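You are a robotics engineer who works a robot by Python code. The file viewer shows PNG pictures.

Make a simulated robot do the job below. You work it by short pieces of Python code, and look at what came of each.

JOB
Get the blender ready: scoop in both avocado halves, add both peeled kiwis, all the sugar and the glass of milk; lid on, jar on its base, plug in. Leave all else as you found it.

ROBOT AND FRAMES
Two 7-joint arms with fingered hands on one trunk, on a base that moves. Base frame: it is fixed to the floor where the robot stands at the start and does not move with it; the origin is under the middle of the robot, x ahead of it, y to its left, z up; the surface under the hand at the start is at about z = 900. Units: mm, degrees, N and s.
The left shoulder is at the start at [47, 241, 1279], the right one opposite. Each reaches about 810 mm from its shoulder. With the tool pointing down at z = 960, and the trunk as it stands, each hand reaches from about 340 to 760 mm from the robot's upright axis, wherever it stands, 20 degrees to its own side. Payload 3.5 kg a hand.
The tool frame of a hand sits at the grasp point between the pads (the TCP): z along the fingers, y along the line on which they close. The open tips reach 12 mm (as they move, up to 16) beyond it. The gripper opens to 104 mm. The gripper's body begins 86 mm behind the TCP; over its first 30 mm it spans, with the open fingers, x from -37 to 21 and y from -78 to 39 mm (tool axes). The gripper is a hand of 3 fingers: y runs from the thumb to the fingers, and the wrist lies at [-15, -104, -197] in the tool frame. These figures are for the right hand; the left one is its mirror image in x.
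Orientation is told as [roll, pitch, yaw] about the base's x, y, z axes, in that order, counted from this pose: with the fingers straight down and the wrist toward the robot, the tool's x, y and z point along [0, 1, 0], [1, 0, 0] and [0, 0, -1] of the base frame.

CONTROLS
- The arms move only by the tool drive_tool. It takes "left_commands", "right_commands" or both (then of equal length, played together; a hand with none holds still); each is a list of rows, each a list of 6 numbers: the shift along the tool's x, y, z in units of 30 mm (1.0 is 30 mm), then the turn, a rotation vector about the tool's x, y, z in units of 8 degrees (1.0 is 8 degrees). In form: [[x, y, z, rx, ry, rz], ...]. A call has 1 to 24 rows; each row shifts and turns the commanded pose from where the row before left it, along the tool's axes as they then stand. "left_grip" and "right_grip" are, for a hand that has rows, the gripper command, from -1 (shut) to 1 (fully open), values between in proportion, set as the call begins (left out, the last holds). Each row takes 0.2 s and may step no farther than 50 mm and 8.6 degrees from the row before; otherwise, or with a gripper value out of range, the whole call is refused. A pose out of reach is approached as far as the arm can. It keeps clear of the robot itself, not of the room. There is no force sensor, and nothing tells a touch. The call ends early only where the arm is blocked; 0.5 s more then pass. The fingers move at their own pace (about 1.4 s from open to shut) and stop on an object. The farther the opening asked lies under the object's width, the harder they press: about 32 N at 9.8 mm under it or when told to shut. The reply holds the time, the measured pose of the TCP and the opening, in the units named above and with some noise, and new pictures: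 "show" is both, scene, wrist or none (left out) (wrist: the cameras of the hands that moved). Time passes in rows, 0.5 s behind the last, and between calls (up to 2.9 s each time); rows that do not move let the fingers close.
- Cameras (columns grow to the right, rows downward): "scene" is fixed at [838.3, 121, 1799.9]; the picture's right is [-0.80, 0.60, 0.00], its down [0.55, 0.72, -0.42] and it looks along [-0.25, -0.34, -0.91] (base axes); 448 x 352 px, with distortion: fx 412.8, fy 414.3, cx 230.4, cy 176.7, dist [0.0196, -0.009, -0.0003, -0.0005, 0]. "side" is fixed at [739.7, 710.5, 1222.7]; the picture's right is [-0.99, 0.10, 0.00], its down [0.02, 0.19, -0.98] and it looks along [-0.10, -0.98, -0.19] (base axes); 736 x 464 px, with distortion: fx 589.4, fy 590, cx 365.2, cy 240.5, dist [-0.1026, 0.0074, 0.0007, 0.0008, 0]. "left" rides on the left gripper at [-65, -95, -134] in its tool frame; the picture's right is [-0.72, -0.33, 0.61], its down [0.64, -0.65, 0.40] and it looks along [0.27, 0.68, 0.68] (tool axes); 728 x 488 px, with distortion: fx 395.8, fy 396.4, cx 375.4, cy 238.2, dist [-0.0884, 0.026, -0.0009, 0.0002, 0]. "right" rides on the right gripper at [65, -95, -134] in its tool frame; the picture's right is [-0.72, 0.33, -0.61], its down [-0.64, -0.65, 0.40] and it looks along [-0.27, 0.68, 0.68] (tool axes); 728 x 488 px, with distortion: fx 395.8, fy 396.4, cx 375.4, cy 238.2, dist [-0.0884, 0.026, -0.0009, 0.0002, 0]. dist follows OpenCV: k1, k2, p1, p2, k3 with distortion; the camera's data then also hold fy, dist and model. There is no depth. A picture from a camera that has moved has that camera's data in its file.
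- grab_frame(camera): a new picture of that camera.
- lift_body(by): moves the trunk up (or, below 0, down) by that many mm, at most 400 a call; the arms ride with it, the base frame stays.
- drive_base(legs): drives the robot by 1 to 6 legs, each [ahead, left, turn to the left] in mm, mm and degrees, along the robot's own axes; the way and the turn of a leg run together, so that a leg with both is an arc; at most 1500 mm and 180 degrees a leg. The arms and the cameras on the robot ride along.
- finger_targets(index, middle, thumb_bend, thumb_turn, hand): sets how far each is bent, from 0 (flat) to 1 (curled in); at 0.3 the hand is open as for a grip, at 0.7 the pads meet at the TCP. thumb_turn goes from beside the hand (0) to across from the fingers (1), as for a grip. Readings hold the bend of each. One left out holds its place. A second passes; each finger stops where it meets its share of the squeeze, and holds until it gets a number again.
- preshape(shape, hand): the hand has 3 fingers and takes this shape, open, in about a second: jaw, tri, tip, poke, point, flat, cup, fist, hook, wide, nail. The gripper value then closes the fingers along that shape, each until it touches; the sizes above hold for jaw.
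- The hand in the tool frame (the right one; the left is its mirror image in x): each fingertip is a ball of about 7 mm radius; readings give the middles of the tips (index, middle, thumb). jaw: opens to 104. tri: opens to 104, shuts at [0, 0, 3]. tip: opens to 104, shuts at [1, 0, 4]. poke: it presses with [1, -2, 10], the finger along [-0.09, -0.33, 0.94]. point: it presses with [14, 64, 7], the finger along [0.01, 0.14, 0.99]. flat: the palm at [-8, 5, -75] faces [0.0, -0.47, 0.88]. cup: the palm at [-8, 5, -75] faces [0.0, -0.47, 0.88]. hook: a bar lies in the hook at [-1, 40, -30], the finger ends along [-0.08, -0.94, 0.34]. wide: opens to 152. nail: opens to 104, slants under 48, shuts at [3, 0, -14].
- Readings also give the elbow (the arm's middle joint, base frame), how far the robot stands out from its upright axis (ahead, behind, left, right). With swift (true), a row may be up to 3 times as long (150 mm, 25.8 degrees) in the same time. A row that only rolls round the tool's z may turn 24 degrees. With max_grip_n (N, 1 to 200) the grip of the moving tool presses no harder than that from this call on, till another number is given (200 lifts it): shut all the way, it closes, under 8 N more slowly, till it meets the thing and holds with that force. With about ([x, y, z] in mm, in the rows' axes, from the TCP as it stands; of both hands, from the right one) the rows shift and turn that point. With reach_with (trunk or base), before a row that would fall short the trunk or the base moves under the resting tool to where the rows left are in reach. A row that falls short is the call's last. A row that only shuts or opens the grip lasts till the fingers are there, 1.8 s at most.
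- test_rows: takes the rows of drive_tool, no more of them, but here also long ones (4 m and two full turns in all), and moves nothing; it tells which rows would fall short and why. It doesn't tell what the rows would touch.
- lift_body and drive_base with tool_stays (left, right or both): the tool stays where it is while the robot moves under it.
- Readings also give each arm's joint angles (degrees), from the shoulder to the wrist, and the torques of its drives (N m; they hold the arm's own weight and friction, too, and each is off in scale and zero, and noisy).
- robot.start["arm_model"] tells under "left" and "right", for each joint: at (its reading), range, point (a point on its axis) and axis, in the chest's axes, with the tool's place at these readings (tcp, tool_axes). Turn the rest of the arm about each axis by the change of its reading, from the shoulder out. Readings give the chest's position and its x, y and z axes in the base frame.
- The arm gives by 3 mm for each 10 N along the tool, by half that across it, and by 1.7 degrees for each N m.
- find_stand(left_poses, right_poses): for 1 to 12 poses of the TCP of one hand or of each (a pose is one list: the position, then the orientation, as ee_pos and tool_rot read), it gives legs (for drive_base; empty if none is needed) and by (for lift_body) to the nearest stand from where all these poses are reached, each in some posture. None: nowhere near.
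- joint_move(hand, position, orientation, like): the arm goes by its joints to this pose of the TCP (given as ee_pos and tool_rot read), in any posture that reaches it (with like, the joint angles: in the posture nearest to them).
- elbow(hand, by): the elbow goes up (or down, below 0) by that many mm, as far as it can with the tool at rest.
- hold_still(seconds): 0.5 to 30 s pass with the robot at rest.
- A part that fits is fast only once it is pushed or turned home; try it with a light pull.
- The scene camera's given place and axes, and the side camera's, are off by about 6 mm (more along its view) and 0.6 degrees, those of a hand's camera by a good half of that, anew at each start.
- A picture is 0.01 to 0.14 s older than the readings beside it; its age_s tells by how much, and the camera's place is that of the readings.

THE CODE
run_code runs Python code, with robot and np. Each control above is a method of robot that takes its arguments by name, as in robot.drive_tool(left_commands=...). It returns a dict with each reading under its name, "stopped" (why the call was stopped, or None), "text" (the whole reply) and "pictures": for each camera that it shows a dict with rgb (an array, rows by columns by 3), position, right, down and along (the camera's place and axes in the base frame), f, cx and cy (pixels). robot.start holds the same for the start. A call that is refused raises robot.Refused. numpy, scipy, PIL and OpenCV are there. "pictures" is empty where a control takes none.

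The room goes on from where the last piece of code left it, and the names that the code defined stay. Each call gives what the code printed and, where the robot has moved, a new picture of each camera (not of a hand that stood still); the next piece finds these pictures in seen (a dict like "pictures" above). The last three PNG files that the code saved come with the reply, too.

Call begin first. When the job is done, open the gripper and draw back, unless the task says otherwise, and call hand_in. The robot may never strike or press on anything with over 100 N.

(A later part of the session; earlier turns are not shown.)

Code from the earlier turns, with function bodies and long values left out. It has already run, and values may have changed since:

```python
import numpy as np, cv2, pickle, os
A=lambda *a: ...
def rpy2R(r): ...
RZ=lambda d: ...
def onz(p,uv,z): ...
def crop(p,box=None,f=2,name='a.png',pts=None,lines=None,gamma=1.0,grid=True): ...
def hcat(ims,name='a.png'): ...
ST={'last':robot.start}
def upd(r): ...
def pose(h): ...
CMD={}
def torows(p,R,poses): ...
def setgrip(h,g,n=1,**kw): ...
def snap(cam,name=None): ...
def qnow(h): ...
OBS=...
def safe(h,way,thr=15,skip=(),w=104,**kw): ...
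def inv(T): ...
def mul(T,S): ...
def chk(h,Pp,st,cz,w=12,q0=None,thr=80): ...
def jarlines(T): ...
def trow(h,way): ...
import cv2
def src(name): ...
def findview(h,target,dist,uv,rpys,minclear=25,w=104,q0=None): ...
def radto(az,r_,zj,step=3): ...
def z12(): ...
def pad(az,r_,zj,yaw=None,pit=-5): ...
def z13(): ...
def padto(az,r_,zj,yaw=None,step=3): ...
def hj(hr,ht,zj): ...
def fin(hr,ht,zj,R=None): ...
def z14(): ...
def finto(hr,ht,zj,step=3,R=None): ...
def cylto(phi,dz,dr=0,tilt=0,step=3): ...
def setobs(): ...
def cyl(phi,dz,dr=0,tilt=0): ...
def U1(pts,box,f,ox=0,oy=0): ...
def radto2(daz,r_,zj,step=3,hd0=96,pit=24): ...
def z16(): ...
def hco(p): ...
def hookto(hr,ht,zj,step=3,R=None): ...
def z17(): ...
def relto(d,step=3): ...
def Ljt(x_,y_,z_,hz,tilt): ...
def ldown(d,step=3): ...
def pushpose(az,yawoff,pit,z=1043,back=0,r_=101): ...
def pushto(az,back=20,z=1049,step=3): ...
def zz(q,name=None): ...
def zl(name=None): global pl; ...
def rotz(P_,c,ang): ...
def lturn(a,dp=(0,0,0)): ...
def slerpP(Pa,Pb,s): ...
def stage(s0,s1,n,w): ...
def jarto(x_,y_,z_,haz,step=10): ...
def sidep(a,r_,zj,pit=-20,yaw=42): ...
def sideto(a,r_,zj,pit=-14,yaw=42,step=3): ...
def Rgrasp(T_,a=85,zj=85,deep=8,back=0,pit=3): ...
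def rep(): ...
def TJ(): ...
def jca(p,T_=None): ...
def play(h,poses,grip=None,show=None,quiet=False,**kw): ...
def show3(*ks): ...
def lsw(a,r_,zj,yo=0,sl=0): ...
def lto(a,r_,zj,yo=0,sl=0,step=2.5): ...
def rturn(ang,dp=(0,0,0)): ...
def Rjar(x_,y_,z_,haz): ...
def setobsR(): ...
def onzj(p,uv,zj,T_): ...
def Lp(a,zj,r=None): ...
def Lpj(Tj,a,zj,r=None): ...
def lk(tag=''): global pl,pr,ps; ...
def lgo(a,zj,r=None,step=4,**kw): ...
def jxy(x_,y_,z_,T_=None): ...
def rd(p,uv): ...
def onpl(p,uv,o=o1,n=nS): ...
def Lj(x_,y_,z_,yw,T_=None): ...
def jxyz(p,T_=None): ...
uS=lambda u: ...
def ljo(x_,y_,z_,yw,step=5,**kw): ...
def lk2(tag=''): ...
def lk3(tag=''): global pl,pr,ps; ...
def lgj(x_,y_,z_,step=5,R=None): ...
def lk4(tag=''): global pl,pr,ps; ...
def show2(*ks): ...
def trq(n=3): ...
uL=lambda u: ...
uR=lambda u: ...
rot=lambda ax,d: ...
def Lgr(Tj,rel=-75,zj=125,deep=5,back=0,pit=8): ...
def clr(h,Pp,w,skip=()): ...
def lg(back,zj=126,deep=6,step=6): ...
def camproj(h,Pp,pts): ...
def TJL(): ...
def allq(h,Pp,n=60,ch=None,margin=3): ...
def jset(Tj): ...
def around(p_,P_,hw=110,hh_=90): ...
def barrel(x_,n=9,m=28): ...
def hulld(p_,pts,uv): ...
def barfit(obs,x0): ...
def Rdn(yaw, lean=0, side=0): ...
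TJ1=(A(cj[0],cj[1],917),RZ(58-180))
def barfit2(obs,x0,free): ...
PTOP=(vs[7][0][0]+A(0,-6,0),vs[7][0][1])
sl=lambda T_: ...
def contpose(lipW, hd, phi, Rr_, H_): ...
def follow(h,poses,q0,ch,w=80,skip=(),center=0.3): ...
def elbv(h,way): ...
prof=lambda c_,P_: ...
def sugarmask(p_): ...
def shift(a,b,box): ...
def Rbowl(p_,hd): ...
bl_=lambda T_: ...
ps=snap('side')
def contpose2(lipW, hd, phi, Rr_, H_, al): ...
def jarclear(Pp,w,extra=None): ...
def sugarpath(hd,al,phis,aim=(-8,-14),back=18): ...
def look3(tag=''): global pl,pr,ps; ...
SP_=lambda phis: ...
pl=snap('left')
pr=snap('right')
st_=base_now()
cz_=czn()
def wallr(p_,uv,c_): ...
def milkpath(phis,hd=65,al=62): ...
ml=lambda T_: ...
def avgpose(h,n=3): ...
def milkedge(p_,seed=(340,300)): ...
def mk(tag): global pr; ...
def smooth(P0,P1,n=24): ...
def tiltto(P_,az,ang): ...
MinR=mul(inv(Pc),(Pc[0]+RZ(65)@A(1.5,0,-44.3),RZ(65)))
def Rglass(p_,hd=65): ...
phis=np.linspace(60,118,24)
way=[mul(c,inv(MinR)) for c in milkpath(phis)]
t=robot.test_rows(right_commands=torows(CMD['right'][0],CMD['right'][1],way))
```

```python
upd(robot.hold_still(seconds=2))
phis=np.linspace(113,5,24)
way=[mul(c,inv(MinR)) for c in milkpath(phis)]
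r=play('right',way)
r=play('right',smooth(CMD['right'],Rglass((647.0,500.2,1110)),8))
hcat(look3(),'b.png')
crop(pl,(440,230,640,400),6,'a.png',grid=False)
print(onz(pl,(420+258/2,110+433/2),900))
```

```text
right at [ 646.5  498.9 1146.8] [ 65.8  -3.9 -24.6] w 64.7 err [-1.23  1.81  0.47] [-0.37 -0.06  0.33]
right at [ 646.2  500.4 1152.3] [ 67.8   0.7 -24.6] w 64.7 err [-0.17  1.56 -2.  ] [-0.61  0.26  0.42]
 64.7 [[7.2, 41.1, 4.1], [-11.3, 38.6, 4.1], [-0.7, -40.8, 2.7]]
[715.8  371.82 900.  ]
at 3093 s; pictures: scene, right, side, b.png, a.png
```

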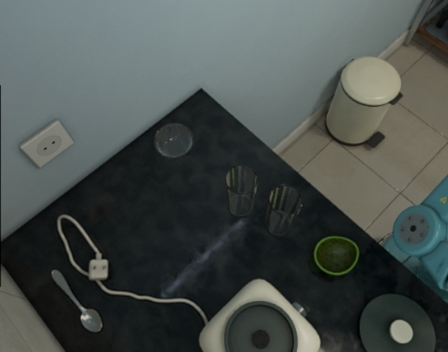

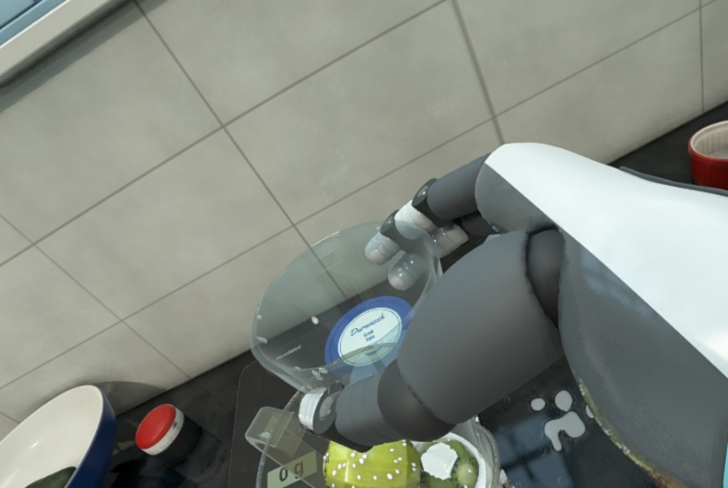

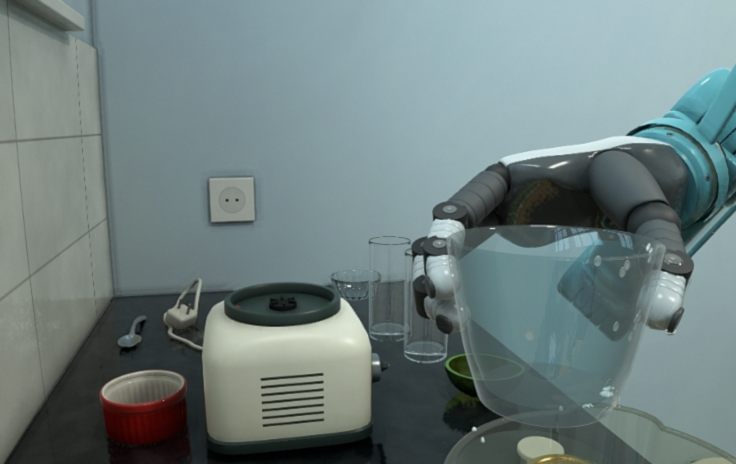

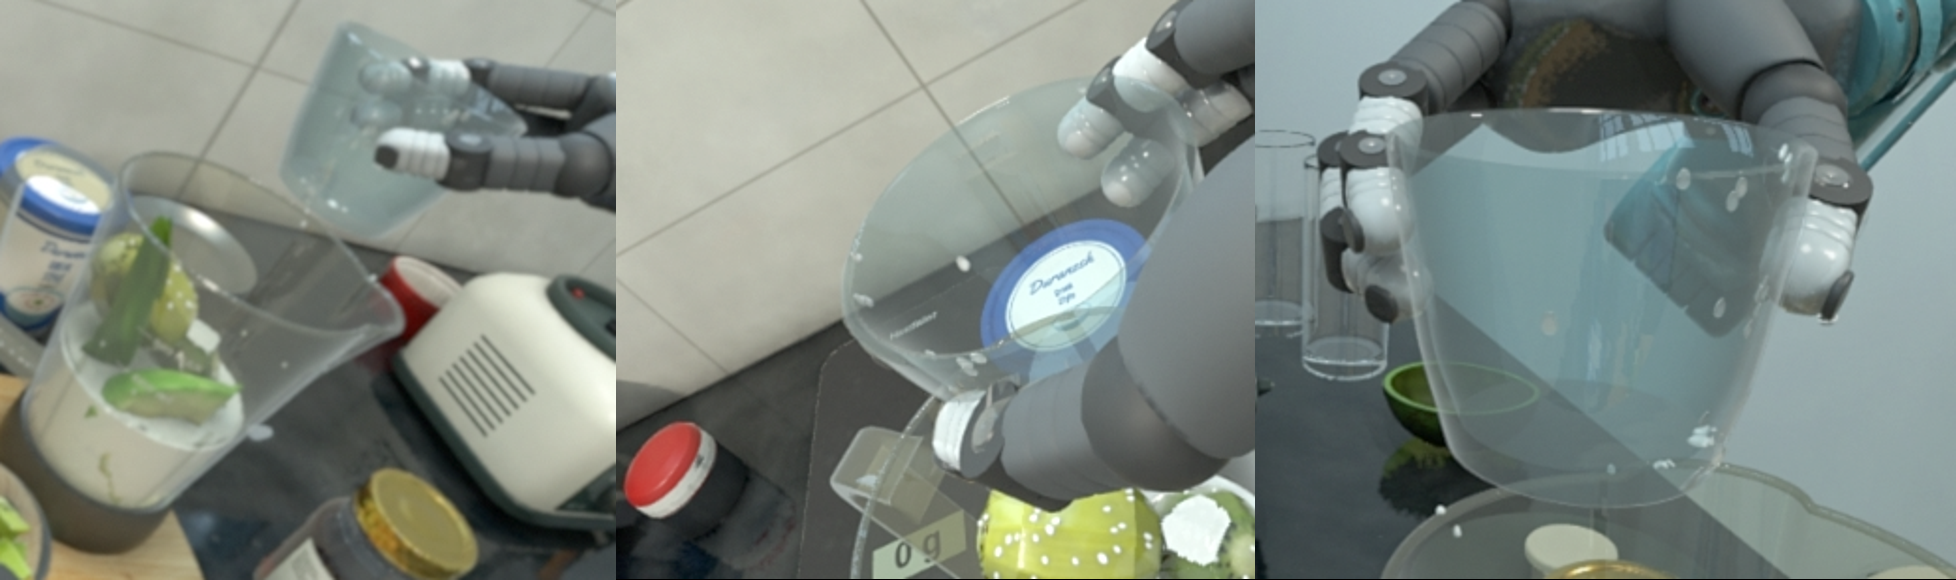

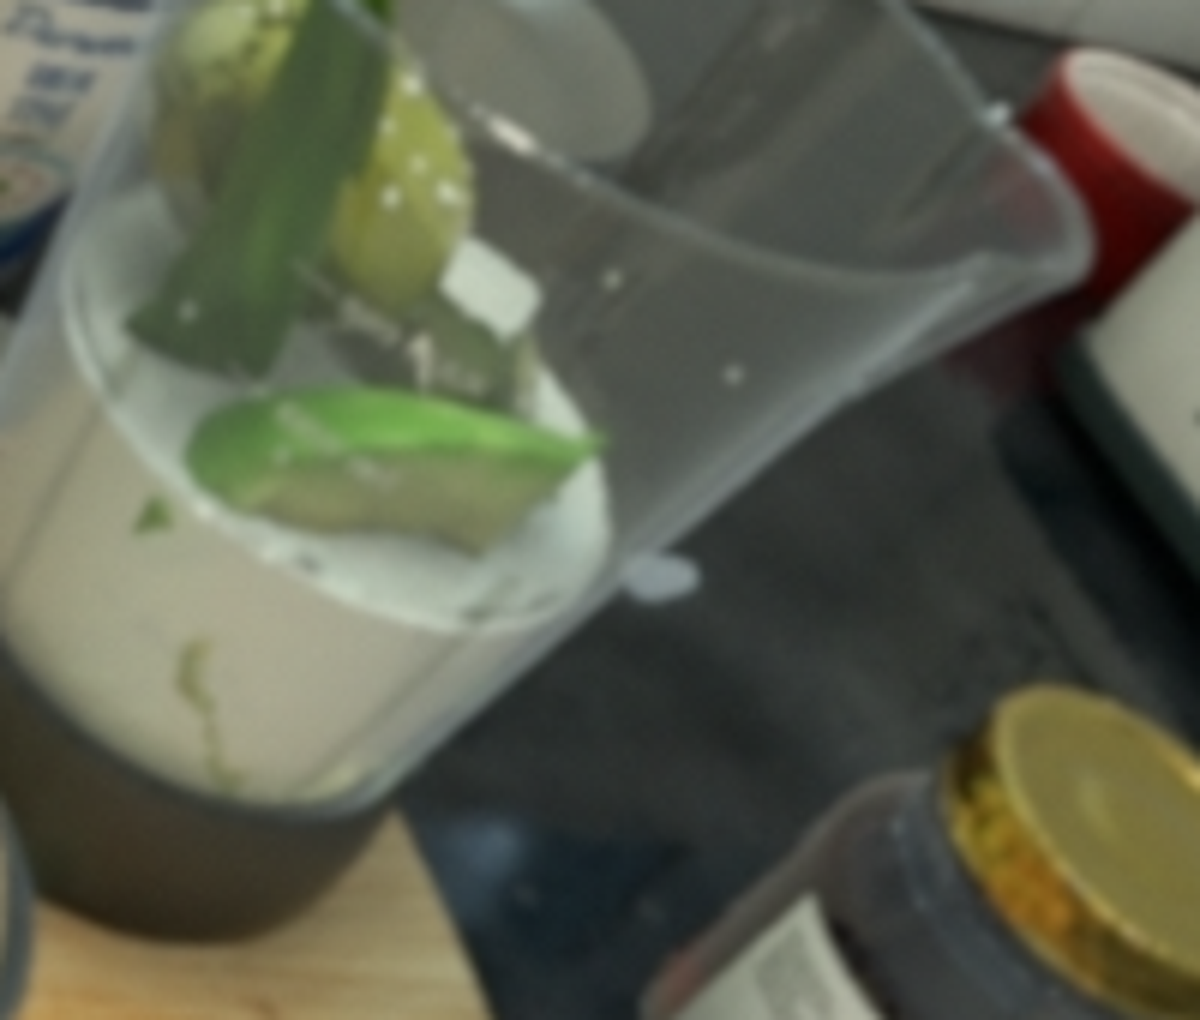

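```python
print([onz(pr,uv,900).round() for uv in [(538,404),(563,398),(548,425),(583,425),(560,450),(570,415)]])
g=cv2.cvtColor(pr['rgb'],cv2.COLOR_RGB2GRAY)
m=np.zeros_like(g,bool); m[385:458,525:590]=g[385:458,525:590]>130
ys,xs=np.nonzero(m); 
a0=onz(pr,(560,420),900); ax=onz(pr,(561,420),900)-a0; ay=onz(pr,(560,421),900)-a0
print(len(ys), len(ys)*abs(np.cross(ax[:2],ay[:2])),'mm2')
crop(pr,(480,360,640,488),7,'a.png',grid=False)
r=play('right',smooth(CMD['right'],Rglass((775.5,407.5,1105)),16))
r=play('right',smooth(CMD['right'],Rglass((775.5,407.5,980)),16))
print(src('safe'))
```

```text
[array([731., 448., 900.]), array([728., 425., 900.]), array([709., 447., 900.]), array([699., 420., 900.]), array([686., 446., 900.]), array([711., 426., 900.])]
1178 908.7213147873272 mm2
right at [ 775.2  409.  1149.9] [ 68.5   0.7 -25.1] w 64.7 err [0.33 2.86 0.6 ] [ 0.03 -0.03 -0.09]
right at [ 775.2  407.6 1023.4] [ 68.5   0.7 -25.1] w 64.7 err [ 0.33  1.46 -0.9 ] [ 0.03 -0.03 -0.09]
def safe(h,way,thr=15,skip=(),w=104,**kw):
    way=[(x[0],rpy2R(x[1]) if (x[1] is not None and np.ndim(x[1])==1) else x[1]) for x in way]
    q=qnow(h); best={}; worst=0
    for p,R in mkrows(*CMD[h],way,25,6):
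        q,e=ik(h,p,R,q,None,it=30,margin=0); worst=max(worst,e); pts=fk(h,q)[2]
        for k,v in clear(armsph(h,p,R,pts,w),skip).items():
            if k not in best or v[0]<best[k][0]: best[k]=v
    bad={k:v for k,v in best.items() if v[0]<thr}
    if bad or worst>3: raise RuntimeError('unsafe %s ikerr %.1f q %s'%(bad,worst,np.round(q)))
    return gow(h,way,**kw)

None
at 3103 s; pictures: scene, right, side, a.png
```

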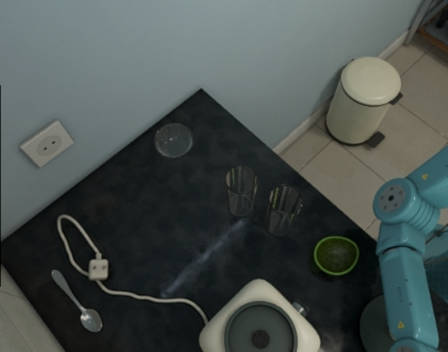

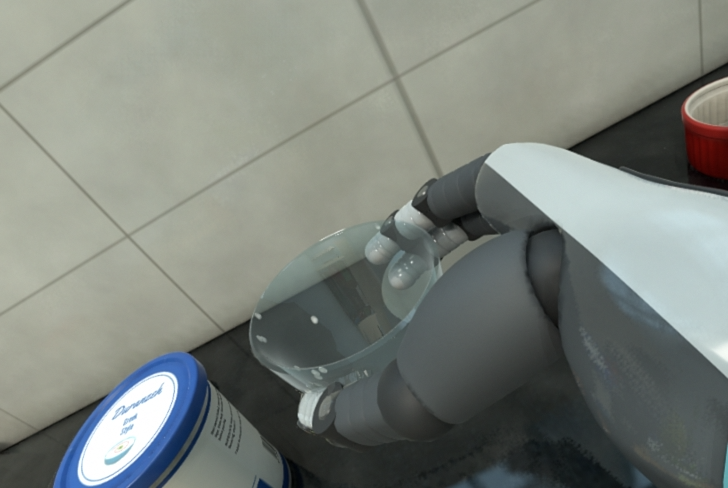

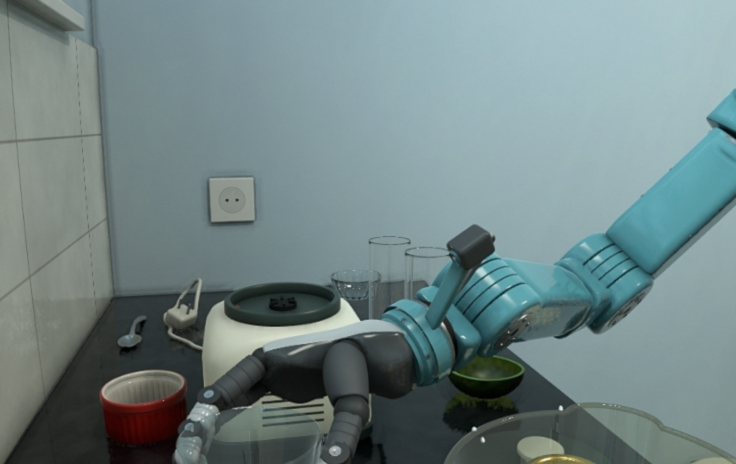

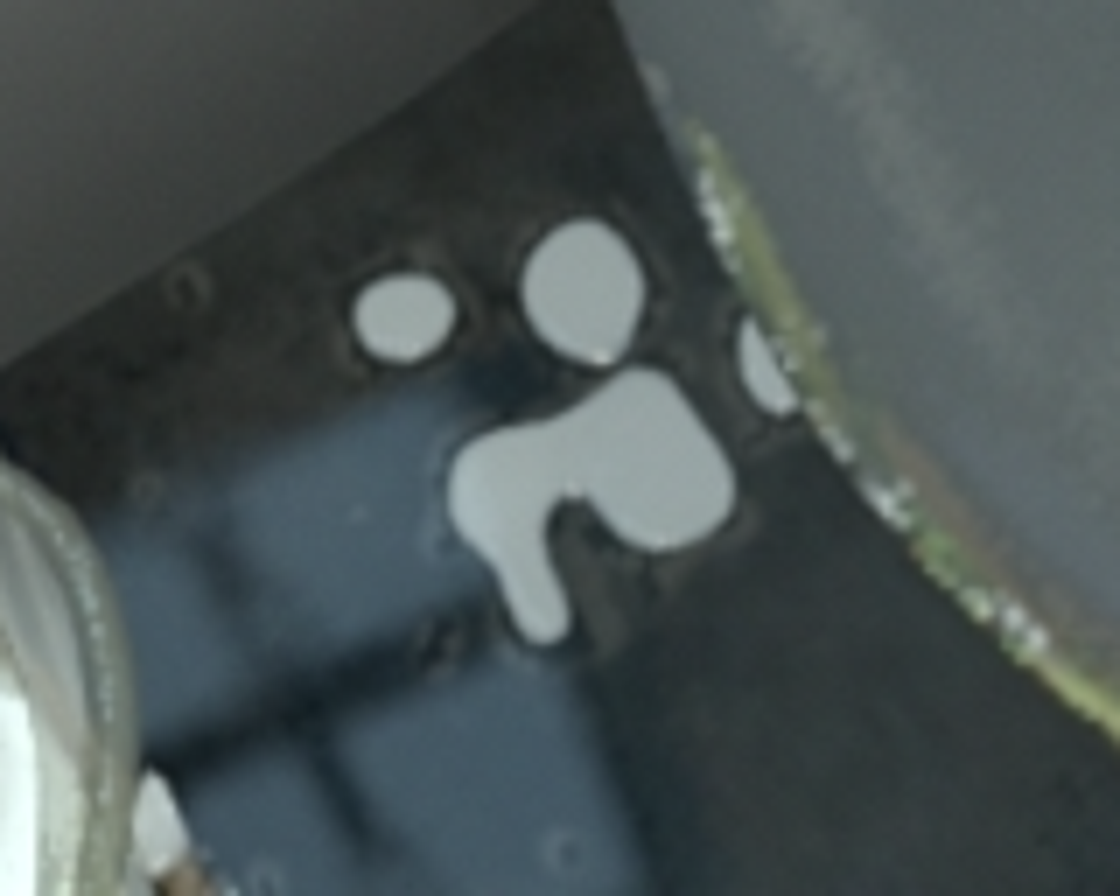

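```python
r=play('right',smooth(CMD['right'],Rglass((775.5,407.0,915)),14))
for z in (908,904,901,899,897):
    r=play('right',[Rglass((775.5,407.0,z))]*2,quiet=True)
    print(z,r['right_joint torques'],pose('right')[0],r['right_fingertips'])
pr=snap('right')
```

```text
right at [774.4 408.8 958.6] [ 68.5   0.7 -25.1] w 64.7 err [-0.47  3.16 -0.7 ] [ 0.03 -0.03 -0.09]
908 [12.99, 1.24, 2.73, 5.36, -0.38, 1.01, 0.08] [774.6 406.6 952.5] [[7.2, 41.1, 4.1], [-11.3, 38.6, 4.1], [-0.7, -40.8, 2.7]]
904 [13.5, 1.26, 2.53, 5.85, -0.26, 0.81, 0.03] [774.1 407.7 947.8] [[7.2, 41.1, 4.1], [-11.3, 38.6, 4.1], [-0.7, -40.8, 2.7]]
901 [13.1, 1.22, 2.37, 5.49, -0.27, 0.87, 0.02] [774.3 408.2 943.8] [[7.2, 41.1, 4.1], [-11.3, 38.6, 4.1], [-0.7, -40.8, 2.7]]
899 [11.38, 1.27, 2.15, 4.39, -0.27, 0.53, -0.04] [776.  407.4 943. ] [[7.2, 41.1, 4.1], [-11.3, 38.6, 4.1], [0.4, -41.6, 2.4]]
897 [9.23, 2.28, 1.06, 3.67, -0.01, -0.13, -0.09] [774.  408.7 944. ] [[6.1, 41.3, 3.8], [-11.3, 38.6, 4.1], [0.4, -41.6, 2.4]]
at 3112 s; pictures: scene, right, side
```

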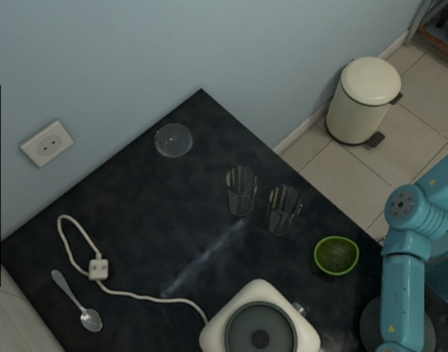

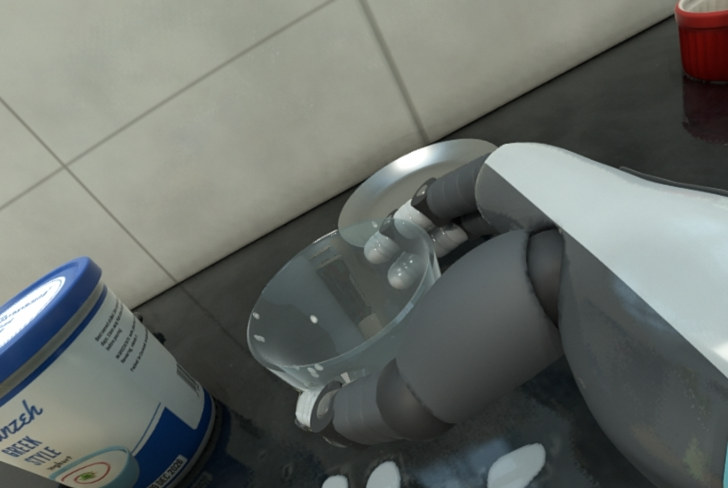

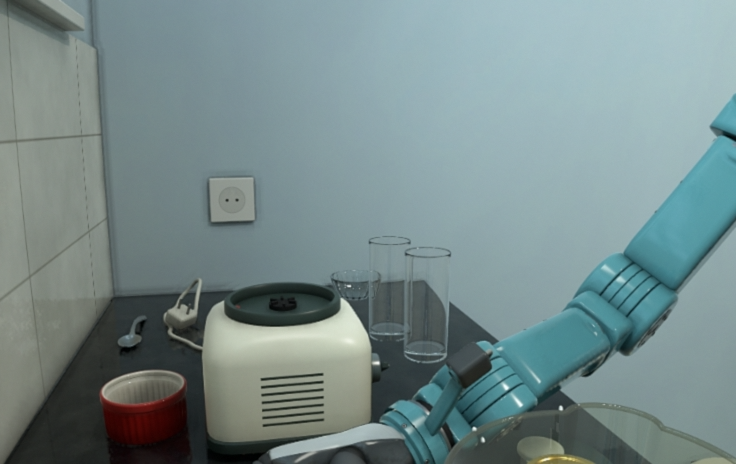

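```python
print(src('setgrip'))
r=play('right',[Rglass((775.5,407.0,899.3))]*2,quiet=True)
r=setgrip('right',-1,3,max_grip_n=4); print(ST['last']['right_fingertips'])
r=setgrip('right',0.55,3); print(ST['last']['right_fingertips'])
r=setgrip('right',1,3); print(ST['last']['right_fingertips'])
pr=snap('right')
p,R=CMD['right']
bk=-(RZ(65)@A(1,0,0))
r=play('right',smooth(CMD['right'],(p+bk*25+A(0,0,12),R),8))
r=play('right',smooth(CMD['right'],(p+bk*55+A(0,0,70),R),10))
r=play('right',smooth(CMD['right'],(p+bk*70+A(-30,0,200),R),12))
```

```text
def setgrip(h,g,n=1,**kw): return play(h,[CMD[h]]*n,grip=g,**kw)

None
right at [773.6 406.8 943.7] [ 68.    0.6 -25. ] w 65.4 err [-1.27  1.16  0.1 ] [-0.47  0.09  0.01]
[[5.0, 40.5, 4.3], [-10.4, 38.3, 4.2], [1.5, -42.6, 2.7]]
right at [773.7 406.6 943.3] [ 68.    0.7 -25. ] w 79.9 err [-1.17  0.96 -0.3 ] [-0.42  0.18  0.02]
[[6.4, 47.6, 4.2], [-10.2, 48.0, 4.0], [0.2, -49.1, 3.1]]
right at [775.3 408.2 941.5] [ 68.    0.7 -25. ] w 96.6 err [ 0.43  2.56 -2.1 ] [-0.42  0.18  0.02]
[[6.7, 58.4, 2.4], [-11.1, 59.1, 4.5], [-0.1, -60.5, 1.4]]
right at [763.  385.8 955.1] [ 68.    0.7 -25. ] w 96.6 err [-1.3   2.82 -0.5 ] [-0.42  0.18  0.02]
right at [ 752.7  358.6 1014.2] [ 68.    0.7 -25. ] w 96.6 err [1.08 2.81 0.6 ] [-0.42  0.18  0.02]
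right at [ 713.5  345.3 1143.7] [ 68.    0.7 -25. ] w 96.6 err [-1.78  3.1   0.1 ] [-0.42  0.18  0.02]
at 3131 s; pictures: scene, right, side
```

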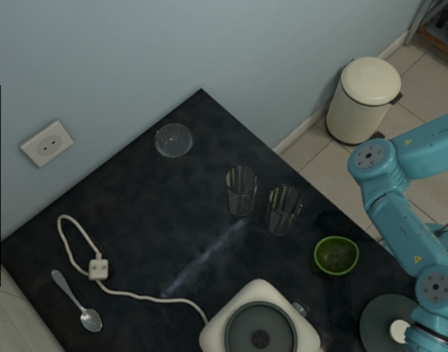

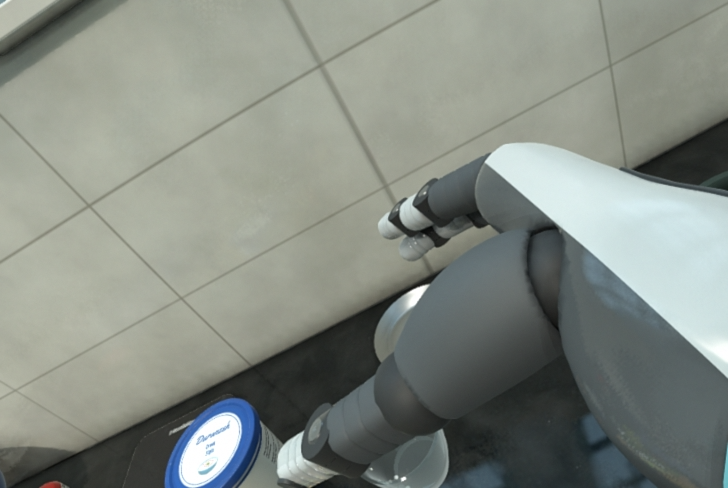

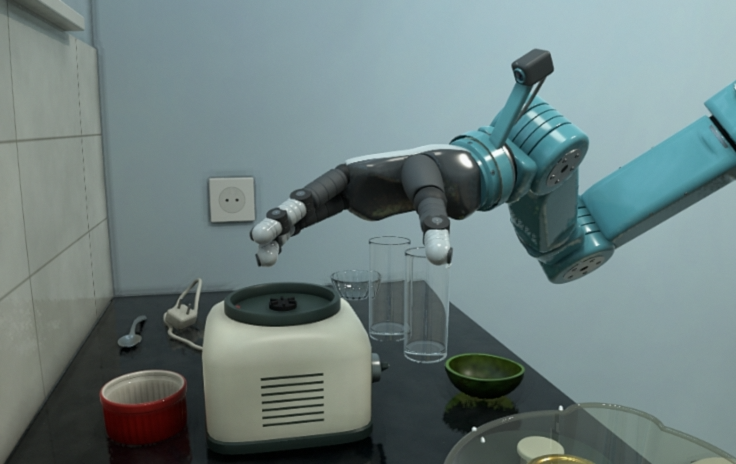

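```python
for n in ['Rdn','findview','chk','lookpose','follow','allq','trow','clear','armsph','fitcircle','Lgr','Ljar','goto','jm']:
    try: print(src(n))
    except Exception as e: print(n,e)
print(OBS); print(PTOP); print(qnow('right'),qnow('left'),st_,cz_)
```

```text
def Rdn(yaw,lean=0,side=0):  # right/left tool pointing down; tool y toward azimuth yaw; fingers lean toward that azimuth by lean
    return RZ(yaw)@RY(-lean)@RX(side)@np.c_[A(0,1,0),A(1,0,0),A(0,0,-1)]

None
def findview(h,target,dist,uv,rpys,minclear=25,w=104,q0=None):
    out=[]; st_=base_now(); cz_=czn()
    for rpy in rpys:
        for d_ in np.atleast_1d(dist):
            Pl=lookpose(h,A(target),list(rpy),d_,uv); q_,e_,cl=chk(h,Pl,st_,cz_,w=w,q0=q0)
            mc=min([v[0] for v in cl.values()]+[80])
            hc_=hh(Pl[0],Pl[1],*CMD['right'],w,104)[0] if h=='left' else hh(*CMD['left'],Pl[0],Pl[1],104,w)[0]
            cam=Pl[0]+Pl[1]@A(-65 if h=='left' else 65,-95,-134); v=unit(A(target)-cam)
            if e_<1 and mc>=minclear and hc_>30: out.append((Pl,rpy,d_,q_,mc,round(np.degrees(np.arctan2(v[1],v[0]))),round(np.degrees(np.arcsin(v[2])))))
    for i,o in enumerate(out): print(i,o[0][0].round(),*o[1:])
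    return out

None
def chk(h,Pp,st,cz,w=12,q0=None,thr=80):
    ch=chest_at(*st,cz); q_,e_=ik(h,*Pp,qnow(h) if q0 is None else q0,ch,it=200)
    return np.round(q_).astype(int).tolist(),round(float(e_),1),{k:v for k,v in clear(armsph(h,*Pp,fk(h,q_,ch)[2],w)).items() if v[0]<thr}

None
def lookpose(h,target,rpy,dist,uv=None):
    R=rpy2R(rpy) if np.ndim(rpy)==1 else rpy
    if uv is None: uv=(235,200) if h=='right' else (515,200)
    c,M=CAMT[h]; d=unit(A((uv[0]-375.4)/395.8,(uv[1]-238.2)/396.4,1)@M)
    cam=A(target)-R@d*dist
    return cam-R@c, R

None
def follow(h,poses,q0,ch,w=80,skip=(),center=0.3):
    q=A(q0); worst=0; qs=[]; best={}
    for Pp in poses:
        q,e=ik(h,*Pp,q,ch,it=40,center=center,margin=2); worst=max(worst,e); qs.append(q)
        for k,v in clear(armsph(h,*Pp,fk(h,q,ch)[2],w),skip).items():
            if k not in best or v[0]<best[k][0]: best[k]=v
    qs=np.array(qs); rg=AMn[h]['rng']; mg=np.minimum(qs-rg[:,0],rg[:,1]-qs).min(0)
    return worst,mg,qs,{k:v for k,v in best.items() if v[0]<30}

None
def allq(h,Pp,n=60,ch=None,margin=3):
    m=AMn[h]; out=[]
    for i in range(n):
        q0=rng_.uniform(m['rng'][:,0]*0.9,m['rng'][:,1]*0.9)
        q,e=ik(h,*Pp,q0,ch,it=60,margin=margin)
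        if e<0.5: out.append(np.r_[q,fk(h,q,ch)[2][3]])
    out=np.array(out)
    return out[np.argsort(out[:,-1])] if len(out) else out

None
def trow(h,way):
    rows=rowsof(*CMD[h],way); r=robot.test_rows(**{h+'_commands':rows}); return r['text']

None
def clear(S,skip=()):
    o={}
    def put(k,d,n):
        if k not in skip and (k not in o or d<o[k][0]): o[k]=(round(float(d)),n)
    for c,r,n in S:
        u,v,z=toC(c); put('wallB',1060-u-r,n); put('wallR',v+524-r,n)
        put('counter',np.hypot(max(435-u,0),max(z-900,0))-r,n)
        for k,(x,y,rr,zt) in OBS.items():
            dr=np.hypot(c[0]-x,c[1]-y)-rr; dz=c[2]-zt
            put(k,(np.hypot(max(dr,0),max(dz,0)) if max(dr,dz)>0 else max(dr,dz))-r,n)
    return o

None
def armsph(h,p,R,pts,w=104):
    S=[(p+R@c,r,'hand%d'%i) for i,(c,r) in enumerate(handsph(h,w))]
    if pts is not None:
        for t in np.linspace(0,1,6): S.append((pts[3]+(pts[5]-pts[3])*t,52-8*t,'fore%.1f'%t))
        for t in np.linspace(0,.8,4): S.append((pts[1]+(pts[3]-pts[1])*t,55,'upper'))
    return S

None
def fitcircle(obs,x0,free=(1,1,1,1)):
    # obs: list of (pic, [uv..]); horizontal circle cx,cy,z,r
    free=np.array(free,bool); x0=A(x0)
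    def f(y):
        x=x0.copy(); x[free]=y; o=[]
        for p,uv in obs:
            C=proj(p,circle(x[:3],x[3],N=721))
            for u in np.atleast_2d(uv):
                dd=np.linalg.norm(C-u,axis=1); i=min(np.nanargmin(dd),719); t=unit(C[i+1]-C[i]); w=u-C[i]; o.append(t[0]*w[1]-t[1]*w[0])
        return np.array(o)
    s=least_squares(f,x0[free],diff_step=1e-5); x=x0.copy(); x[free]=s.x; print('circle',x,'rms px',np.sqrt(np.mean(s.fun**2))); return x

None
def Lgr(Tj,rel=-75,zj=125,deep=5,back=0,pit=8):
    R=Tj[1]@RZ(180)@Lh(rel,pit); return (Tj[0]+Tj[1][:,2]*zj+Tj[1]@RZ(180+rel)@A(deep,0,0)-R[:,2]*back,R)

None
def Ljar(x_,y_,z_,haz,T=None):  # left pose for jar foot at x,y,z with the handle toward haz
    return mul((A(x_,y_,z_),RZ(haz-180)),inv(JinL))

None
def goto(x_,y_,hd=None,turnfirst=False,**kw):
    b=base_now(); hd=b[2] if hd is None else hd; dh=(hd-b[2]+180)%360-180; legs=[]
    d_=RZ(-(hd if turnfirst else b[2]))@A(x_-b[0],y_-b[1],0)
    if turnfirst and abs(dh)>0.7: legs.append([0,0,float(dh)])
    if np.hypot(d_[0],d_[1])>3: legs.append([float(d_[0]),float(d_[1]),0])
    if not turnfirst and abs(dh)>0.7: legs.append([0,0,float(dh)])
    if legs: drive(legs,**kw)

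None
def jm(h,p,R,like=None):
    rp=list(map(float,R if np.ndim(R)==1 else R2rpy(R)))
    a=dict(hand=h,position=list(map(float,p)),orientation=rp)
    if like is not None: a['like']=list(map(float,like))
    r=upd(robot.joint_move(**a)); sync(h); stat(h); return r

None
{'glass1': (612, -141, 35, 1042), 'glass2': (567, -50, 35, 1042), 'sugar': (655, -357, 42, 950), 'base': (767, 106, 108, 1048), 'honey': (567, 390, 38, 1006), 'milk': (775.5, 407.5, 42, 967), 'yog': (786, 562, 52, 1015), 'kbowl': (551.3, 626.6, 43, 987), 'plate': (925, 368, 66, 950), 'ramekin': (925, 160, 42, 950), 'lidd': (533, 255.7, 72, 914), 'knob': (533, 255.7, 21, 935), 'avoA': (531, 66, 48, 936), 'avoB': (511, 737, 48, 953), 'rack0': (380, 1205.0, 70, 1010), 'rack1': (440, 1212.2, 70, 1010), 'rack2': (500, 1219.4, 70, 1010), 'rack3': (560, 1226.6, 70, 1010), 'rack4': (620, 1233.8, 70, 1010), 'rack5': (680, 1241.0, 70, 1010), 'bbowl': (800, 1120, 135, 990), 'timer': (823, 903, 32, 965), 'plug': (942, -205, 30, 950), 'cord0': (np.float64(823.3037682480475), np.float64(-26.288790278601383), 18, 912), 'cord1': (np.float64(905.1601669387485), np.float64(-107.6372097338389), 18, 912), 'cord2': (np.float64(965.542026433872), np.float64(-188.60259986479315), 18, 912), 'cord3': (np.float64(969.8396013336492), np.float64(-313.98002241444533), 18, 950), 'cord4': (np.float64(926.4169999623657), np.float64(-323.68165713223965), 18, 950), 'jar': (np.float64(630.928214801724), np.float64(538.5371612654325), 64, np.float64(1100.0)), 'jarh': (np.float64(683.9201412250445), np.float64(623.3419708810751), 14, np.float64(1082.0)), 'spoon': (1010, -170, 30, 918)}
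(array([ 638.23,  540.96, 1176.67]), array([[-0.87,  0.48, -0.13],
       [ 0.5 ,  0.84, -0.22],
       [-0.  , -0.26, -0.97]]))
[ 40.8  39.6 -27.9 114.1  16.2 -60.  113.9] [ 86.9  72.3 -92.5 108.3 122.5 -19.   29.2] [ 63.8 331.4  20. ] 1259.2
at 3131 s; pictures: none, as the robot has not moved
```

```python
o1=findview('right',(533,255.7,915),[230,260],(235,200),[(r_,p_,y_) for r_ in (0,) for p_ in (0,15,-15) for y_ in (0,20,40,60)],q0=[40,20,-20,90,10,-30,60])
for yaw in (0,20,40,60,80):
    for P_ in [(A(533,255.7,925),Rdn(yaw)),(A(631,538.5,1112),Rdn(yaw))]:
        print(yaw,chk('right',P_,st_,cz_,w=40,q0=[40,20,-20,90,10,-30,60],thr=30))
```

```text
0 [520. 171. 966.] (0, 0, 20) 230 [4, 74, -17, 141, 36, -70, 58] 35 24 -54
1 [550. 171. 966.] (0, 0, 40) 230 [23, 83, -35, 130, 54, -48, 33] 28 44 -54
2 [537. 159. 990.] (0, 0, 40) 260 [20, 91, -31, 134, 58, -44, 35] 47 44 -54
3 [578. 182. 966.] (0, 0, 60) 230 [45, 78, -54, 116, 80, -46, -6] 25 64 -54
4 [570. 166. 990.] (0, 0, 60) 260 [44, 83, -49, 119, 85, -47, -8] 43 64 -54
5 [507. 180. 975.] (0, 15, 0) 230 [21, 53, -19, 136, 43, -107, 64] 29 7 -69
6 [ 496.  179. 1003.] (0, 15, 0) 260 [24, 54, -16, 140, 48, -112, 66] 56 7 -69
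7 [534. 176. 975.] (0, 15, 20) 230 [31, 66, -30, 129, 55, -87, 47] 29 27 -69
8 [ 524.  171. 1003.] (0, 15, 20) 260 [32, 68, -27, 132, 60, -90, 48] 56 27 -69
9 [561. 181. 975.] (0, 15, 40) 230 [44, 68, -43, 120, 66, -76, 24] 29 47 -69
10 [ 554.  173. 1003.] (0, 15, 40) 260 [45, 71, -40, 122, 70, -79, 24] 56 47 -69
11 [585. 195. 975.] (0, 15, 60) 230 [57, 65, -55, 109, 76, -72, -1] 29 67 -69
12 [ 581.  185. 1003.] (0, 15, 60) 260 [58, 67, -52, 112, 79, -76, -1] 56 67 -69
0 ([18, 35, -31, 131, 6, -101, 59], 0.1, {'counter': (7, 'hand8'), 'lidd': (-7, 'hand8'), 'knob': (-9, 'hand8')})
0 ([74, -13, -39, 65, 3, -106, 55], 0.0, {'jar': (-6, 'hand8')})
20 ([21, 49, -35, 132, 22, -84, 52], 0.2, {'counter': (7, 'hand8'), 'lidd': (-7, 'hand8'), 'knob': (-9, 'hand8')})
20 ([75, -3, -46, 73, 22, -98, 45], 0.0, {'jar': (-6, 'hand8')})
40 ([29, 61, -43, 129, 37, -65, 39], 0.0, {'counter': (7, 'hand8'), 'lidd': (-7, 'hand8'), 'knob': (-9, 'hand8')})
40 ([80, 6, -53, 74, 42, -87, 32], 0.0, {'jar': (-6, 'hand8')})
60 ([42, 67, -57, 123, 56, -50, 15], 0.0, {'counter': (7, 'hand8'), 'lidd': (-7, 'hand8'), 'knob': (-9, 'hand8')})
60 ([85, 11, -62, 70, 63, -74, 13], 0.0, {'jar': (-6, 'hand8')})
80 ([58, 68, -72, 115, 82, -44, -19], 0.0, {'counter': (7, 'hand8'), 'lidd': (-7, 'hand8'), 'knob': (-9, 'hand8')})
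80 ([91, 11, -69, 59, 85, -69, -15], 0.0, {'jar': (-6, 'hand8')})
at 3131 s; pictures: none, as the robot has not moved
```

```python
Pa=(A(660,370,1150),rpy2R([0,15,40]))
way=[Pa,(A(590,220,1120),rpy2R([0,15,40])),(A(554,173,1003),rpy2R([0,15,40]))]
print(trow('right',way)[:300])
safe('right',[Pa],thr=20)
pr1=snap('right'); crop(pr1,(0,0,728,488),2,'a.png',grid=False)
safe('right',way[1:],thr=20)
pr2=snap('right'); crop(pr2,(60,30,420,380),3.5,'b.png',grid=True)
```

```text
every row is in reach
right fingertips at the last pose, as now bent (base frame): [[593.0, 215.0, 985.0], [604.0, 202.0, 984.0], [510.0, 137.0, 1018.0]]
right at [ 659.   372.3 1150.2] [-0.1 15.1 40.2] w 96.6 err [-1.   2.3  0.2] [-0.14  0.01  0.23]
right at [ 552.8  173.8 1004.6] [-0.1 15.1 40.2] w 96.6 err [-1.2  0.8  1.6] [-0.14  0.01  0.23]
at 3143 s; pictures: scene, right, side, a.png, b.png
```

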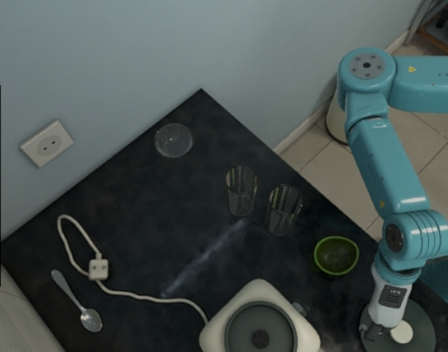

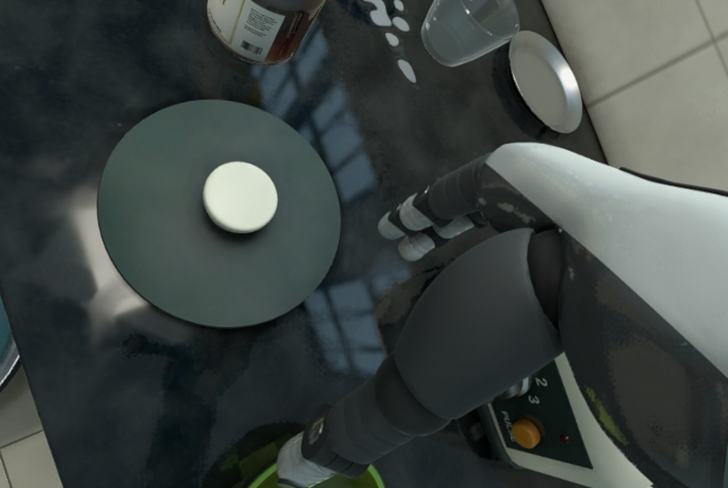

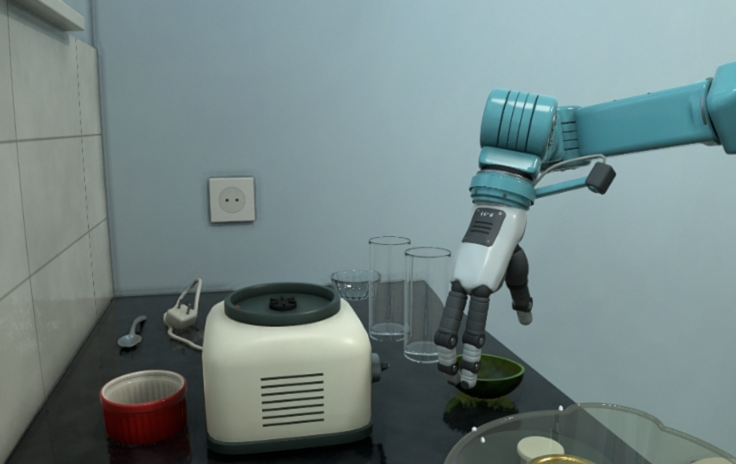

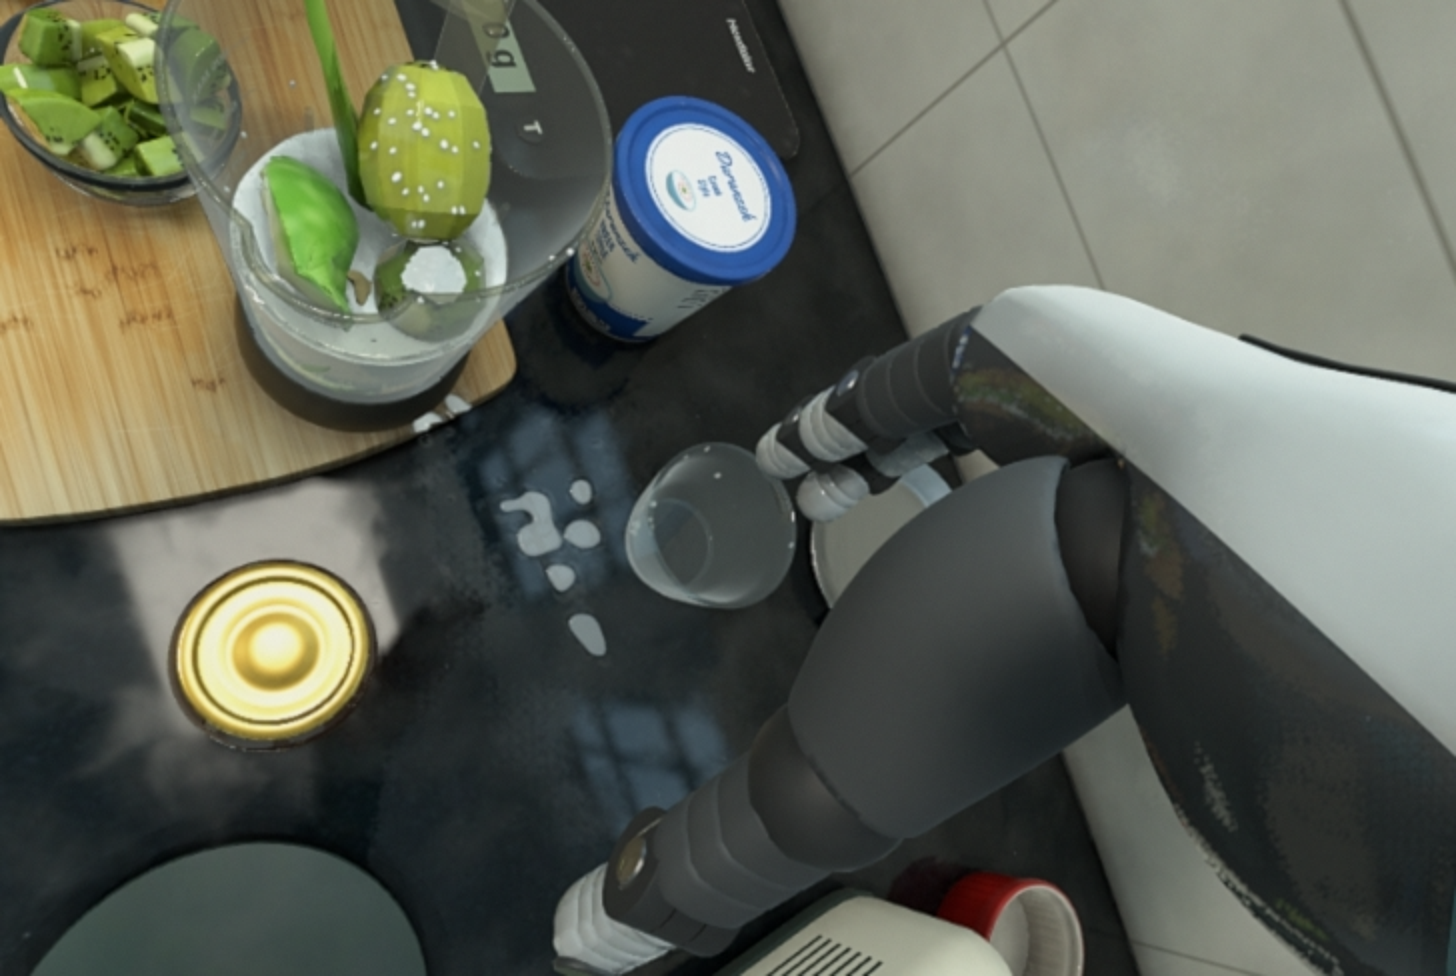

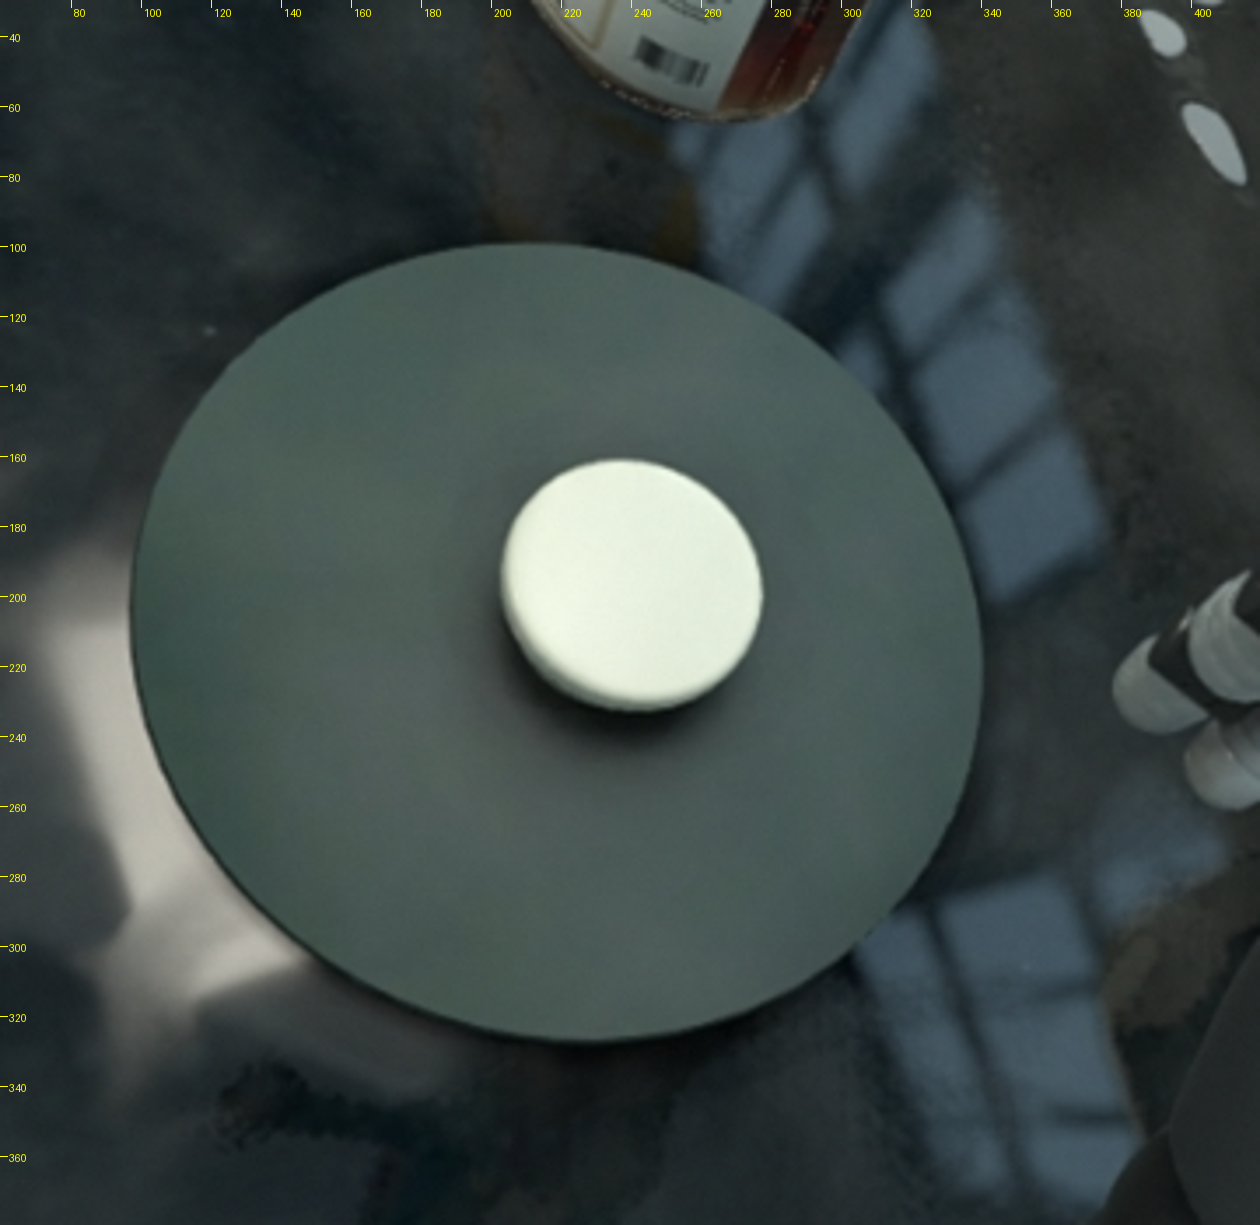

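```python
o2=findview('right',(533,255.7,915),[200,240,280],(235,200),[(r_,p_,y_) for r_ in (0,20,40) for p_ in (-15,-30) for y_ in (40,60,80,100)],q0=qnow('right'))
```

```text
0 [513. 137. 985.] (0, -15, 40) 280 [52, 104, -83, 139, 10, -20, 71] 30 43 -39
1 [597. 183. 960.] (0, -15, 80) 240 [38, 75, -48, 98, 122, -44, -65] 26 83 -39
2 [594. 152. 985.] (0, -15, 80) 280 [39, 81, -49, 99, 130, -46, -70] 25 83 -39
at 3143 s; pictures: none, as the robot has not moved
```

```python
Pv=o2[1][0]
way=[(A(585,180,1000),rpy2R([0,0,65])),Pv]
print(trow('right',way)[:200])
safe('right',way,thr=15)
pr3=snap('right'); crop(pr3,(60,60,420,340),4,'b.png',grid=True,gamma=0.7)
```

```text
every row is in reach
right fingertips at the last pose, as now bent (base frame): [[601.0, 242.0, 973.0], [618.0, 239.0, 972.0], [587.0, 127.0, 945.0]]
right at [597.1 183.3 961.7] [ -0.1 -14.8  80.1] w 96.6 err [-0.23  0.53  1.63] [-0.21 -0.06  0.07]
at 3148 s; pictures: scene, right, side, b.png
```

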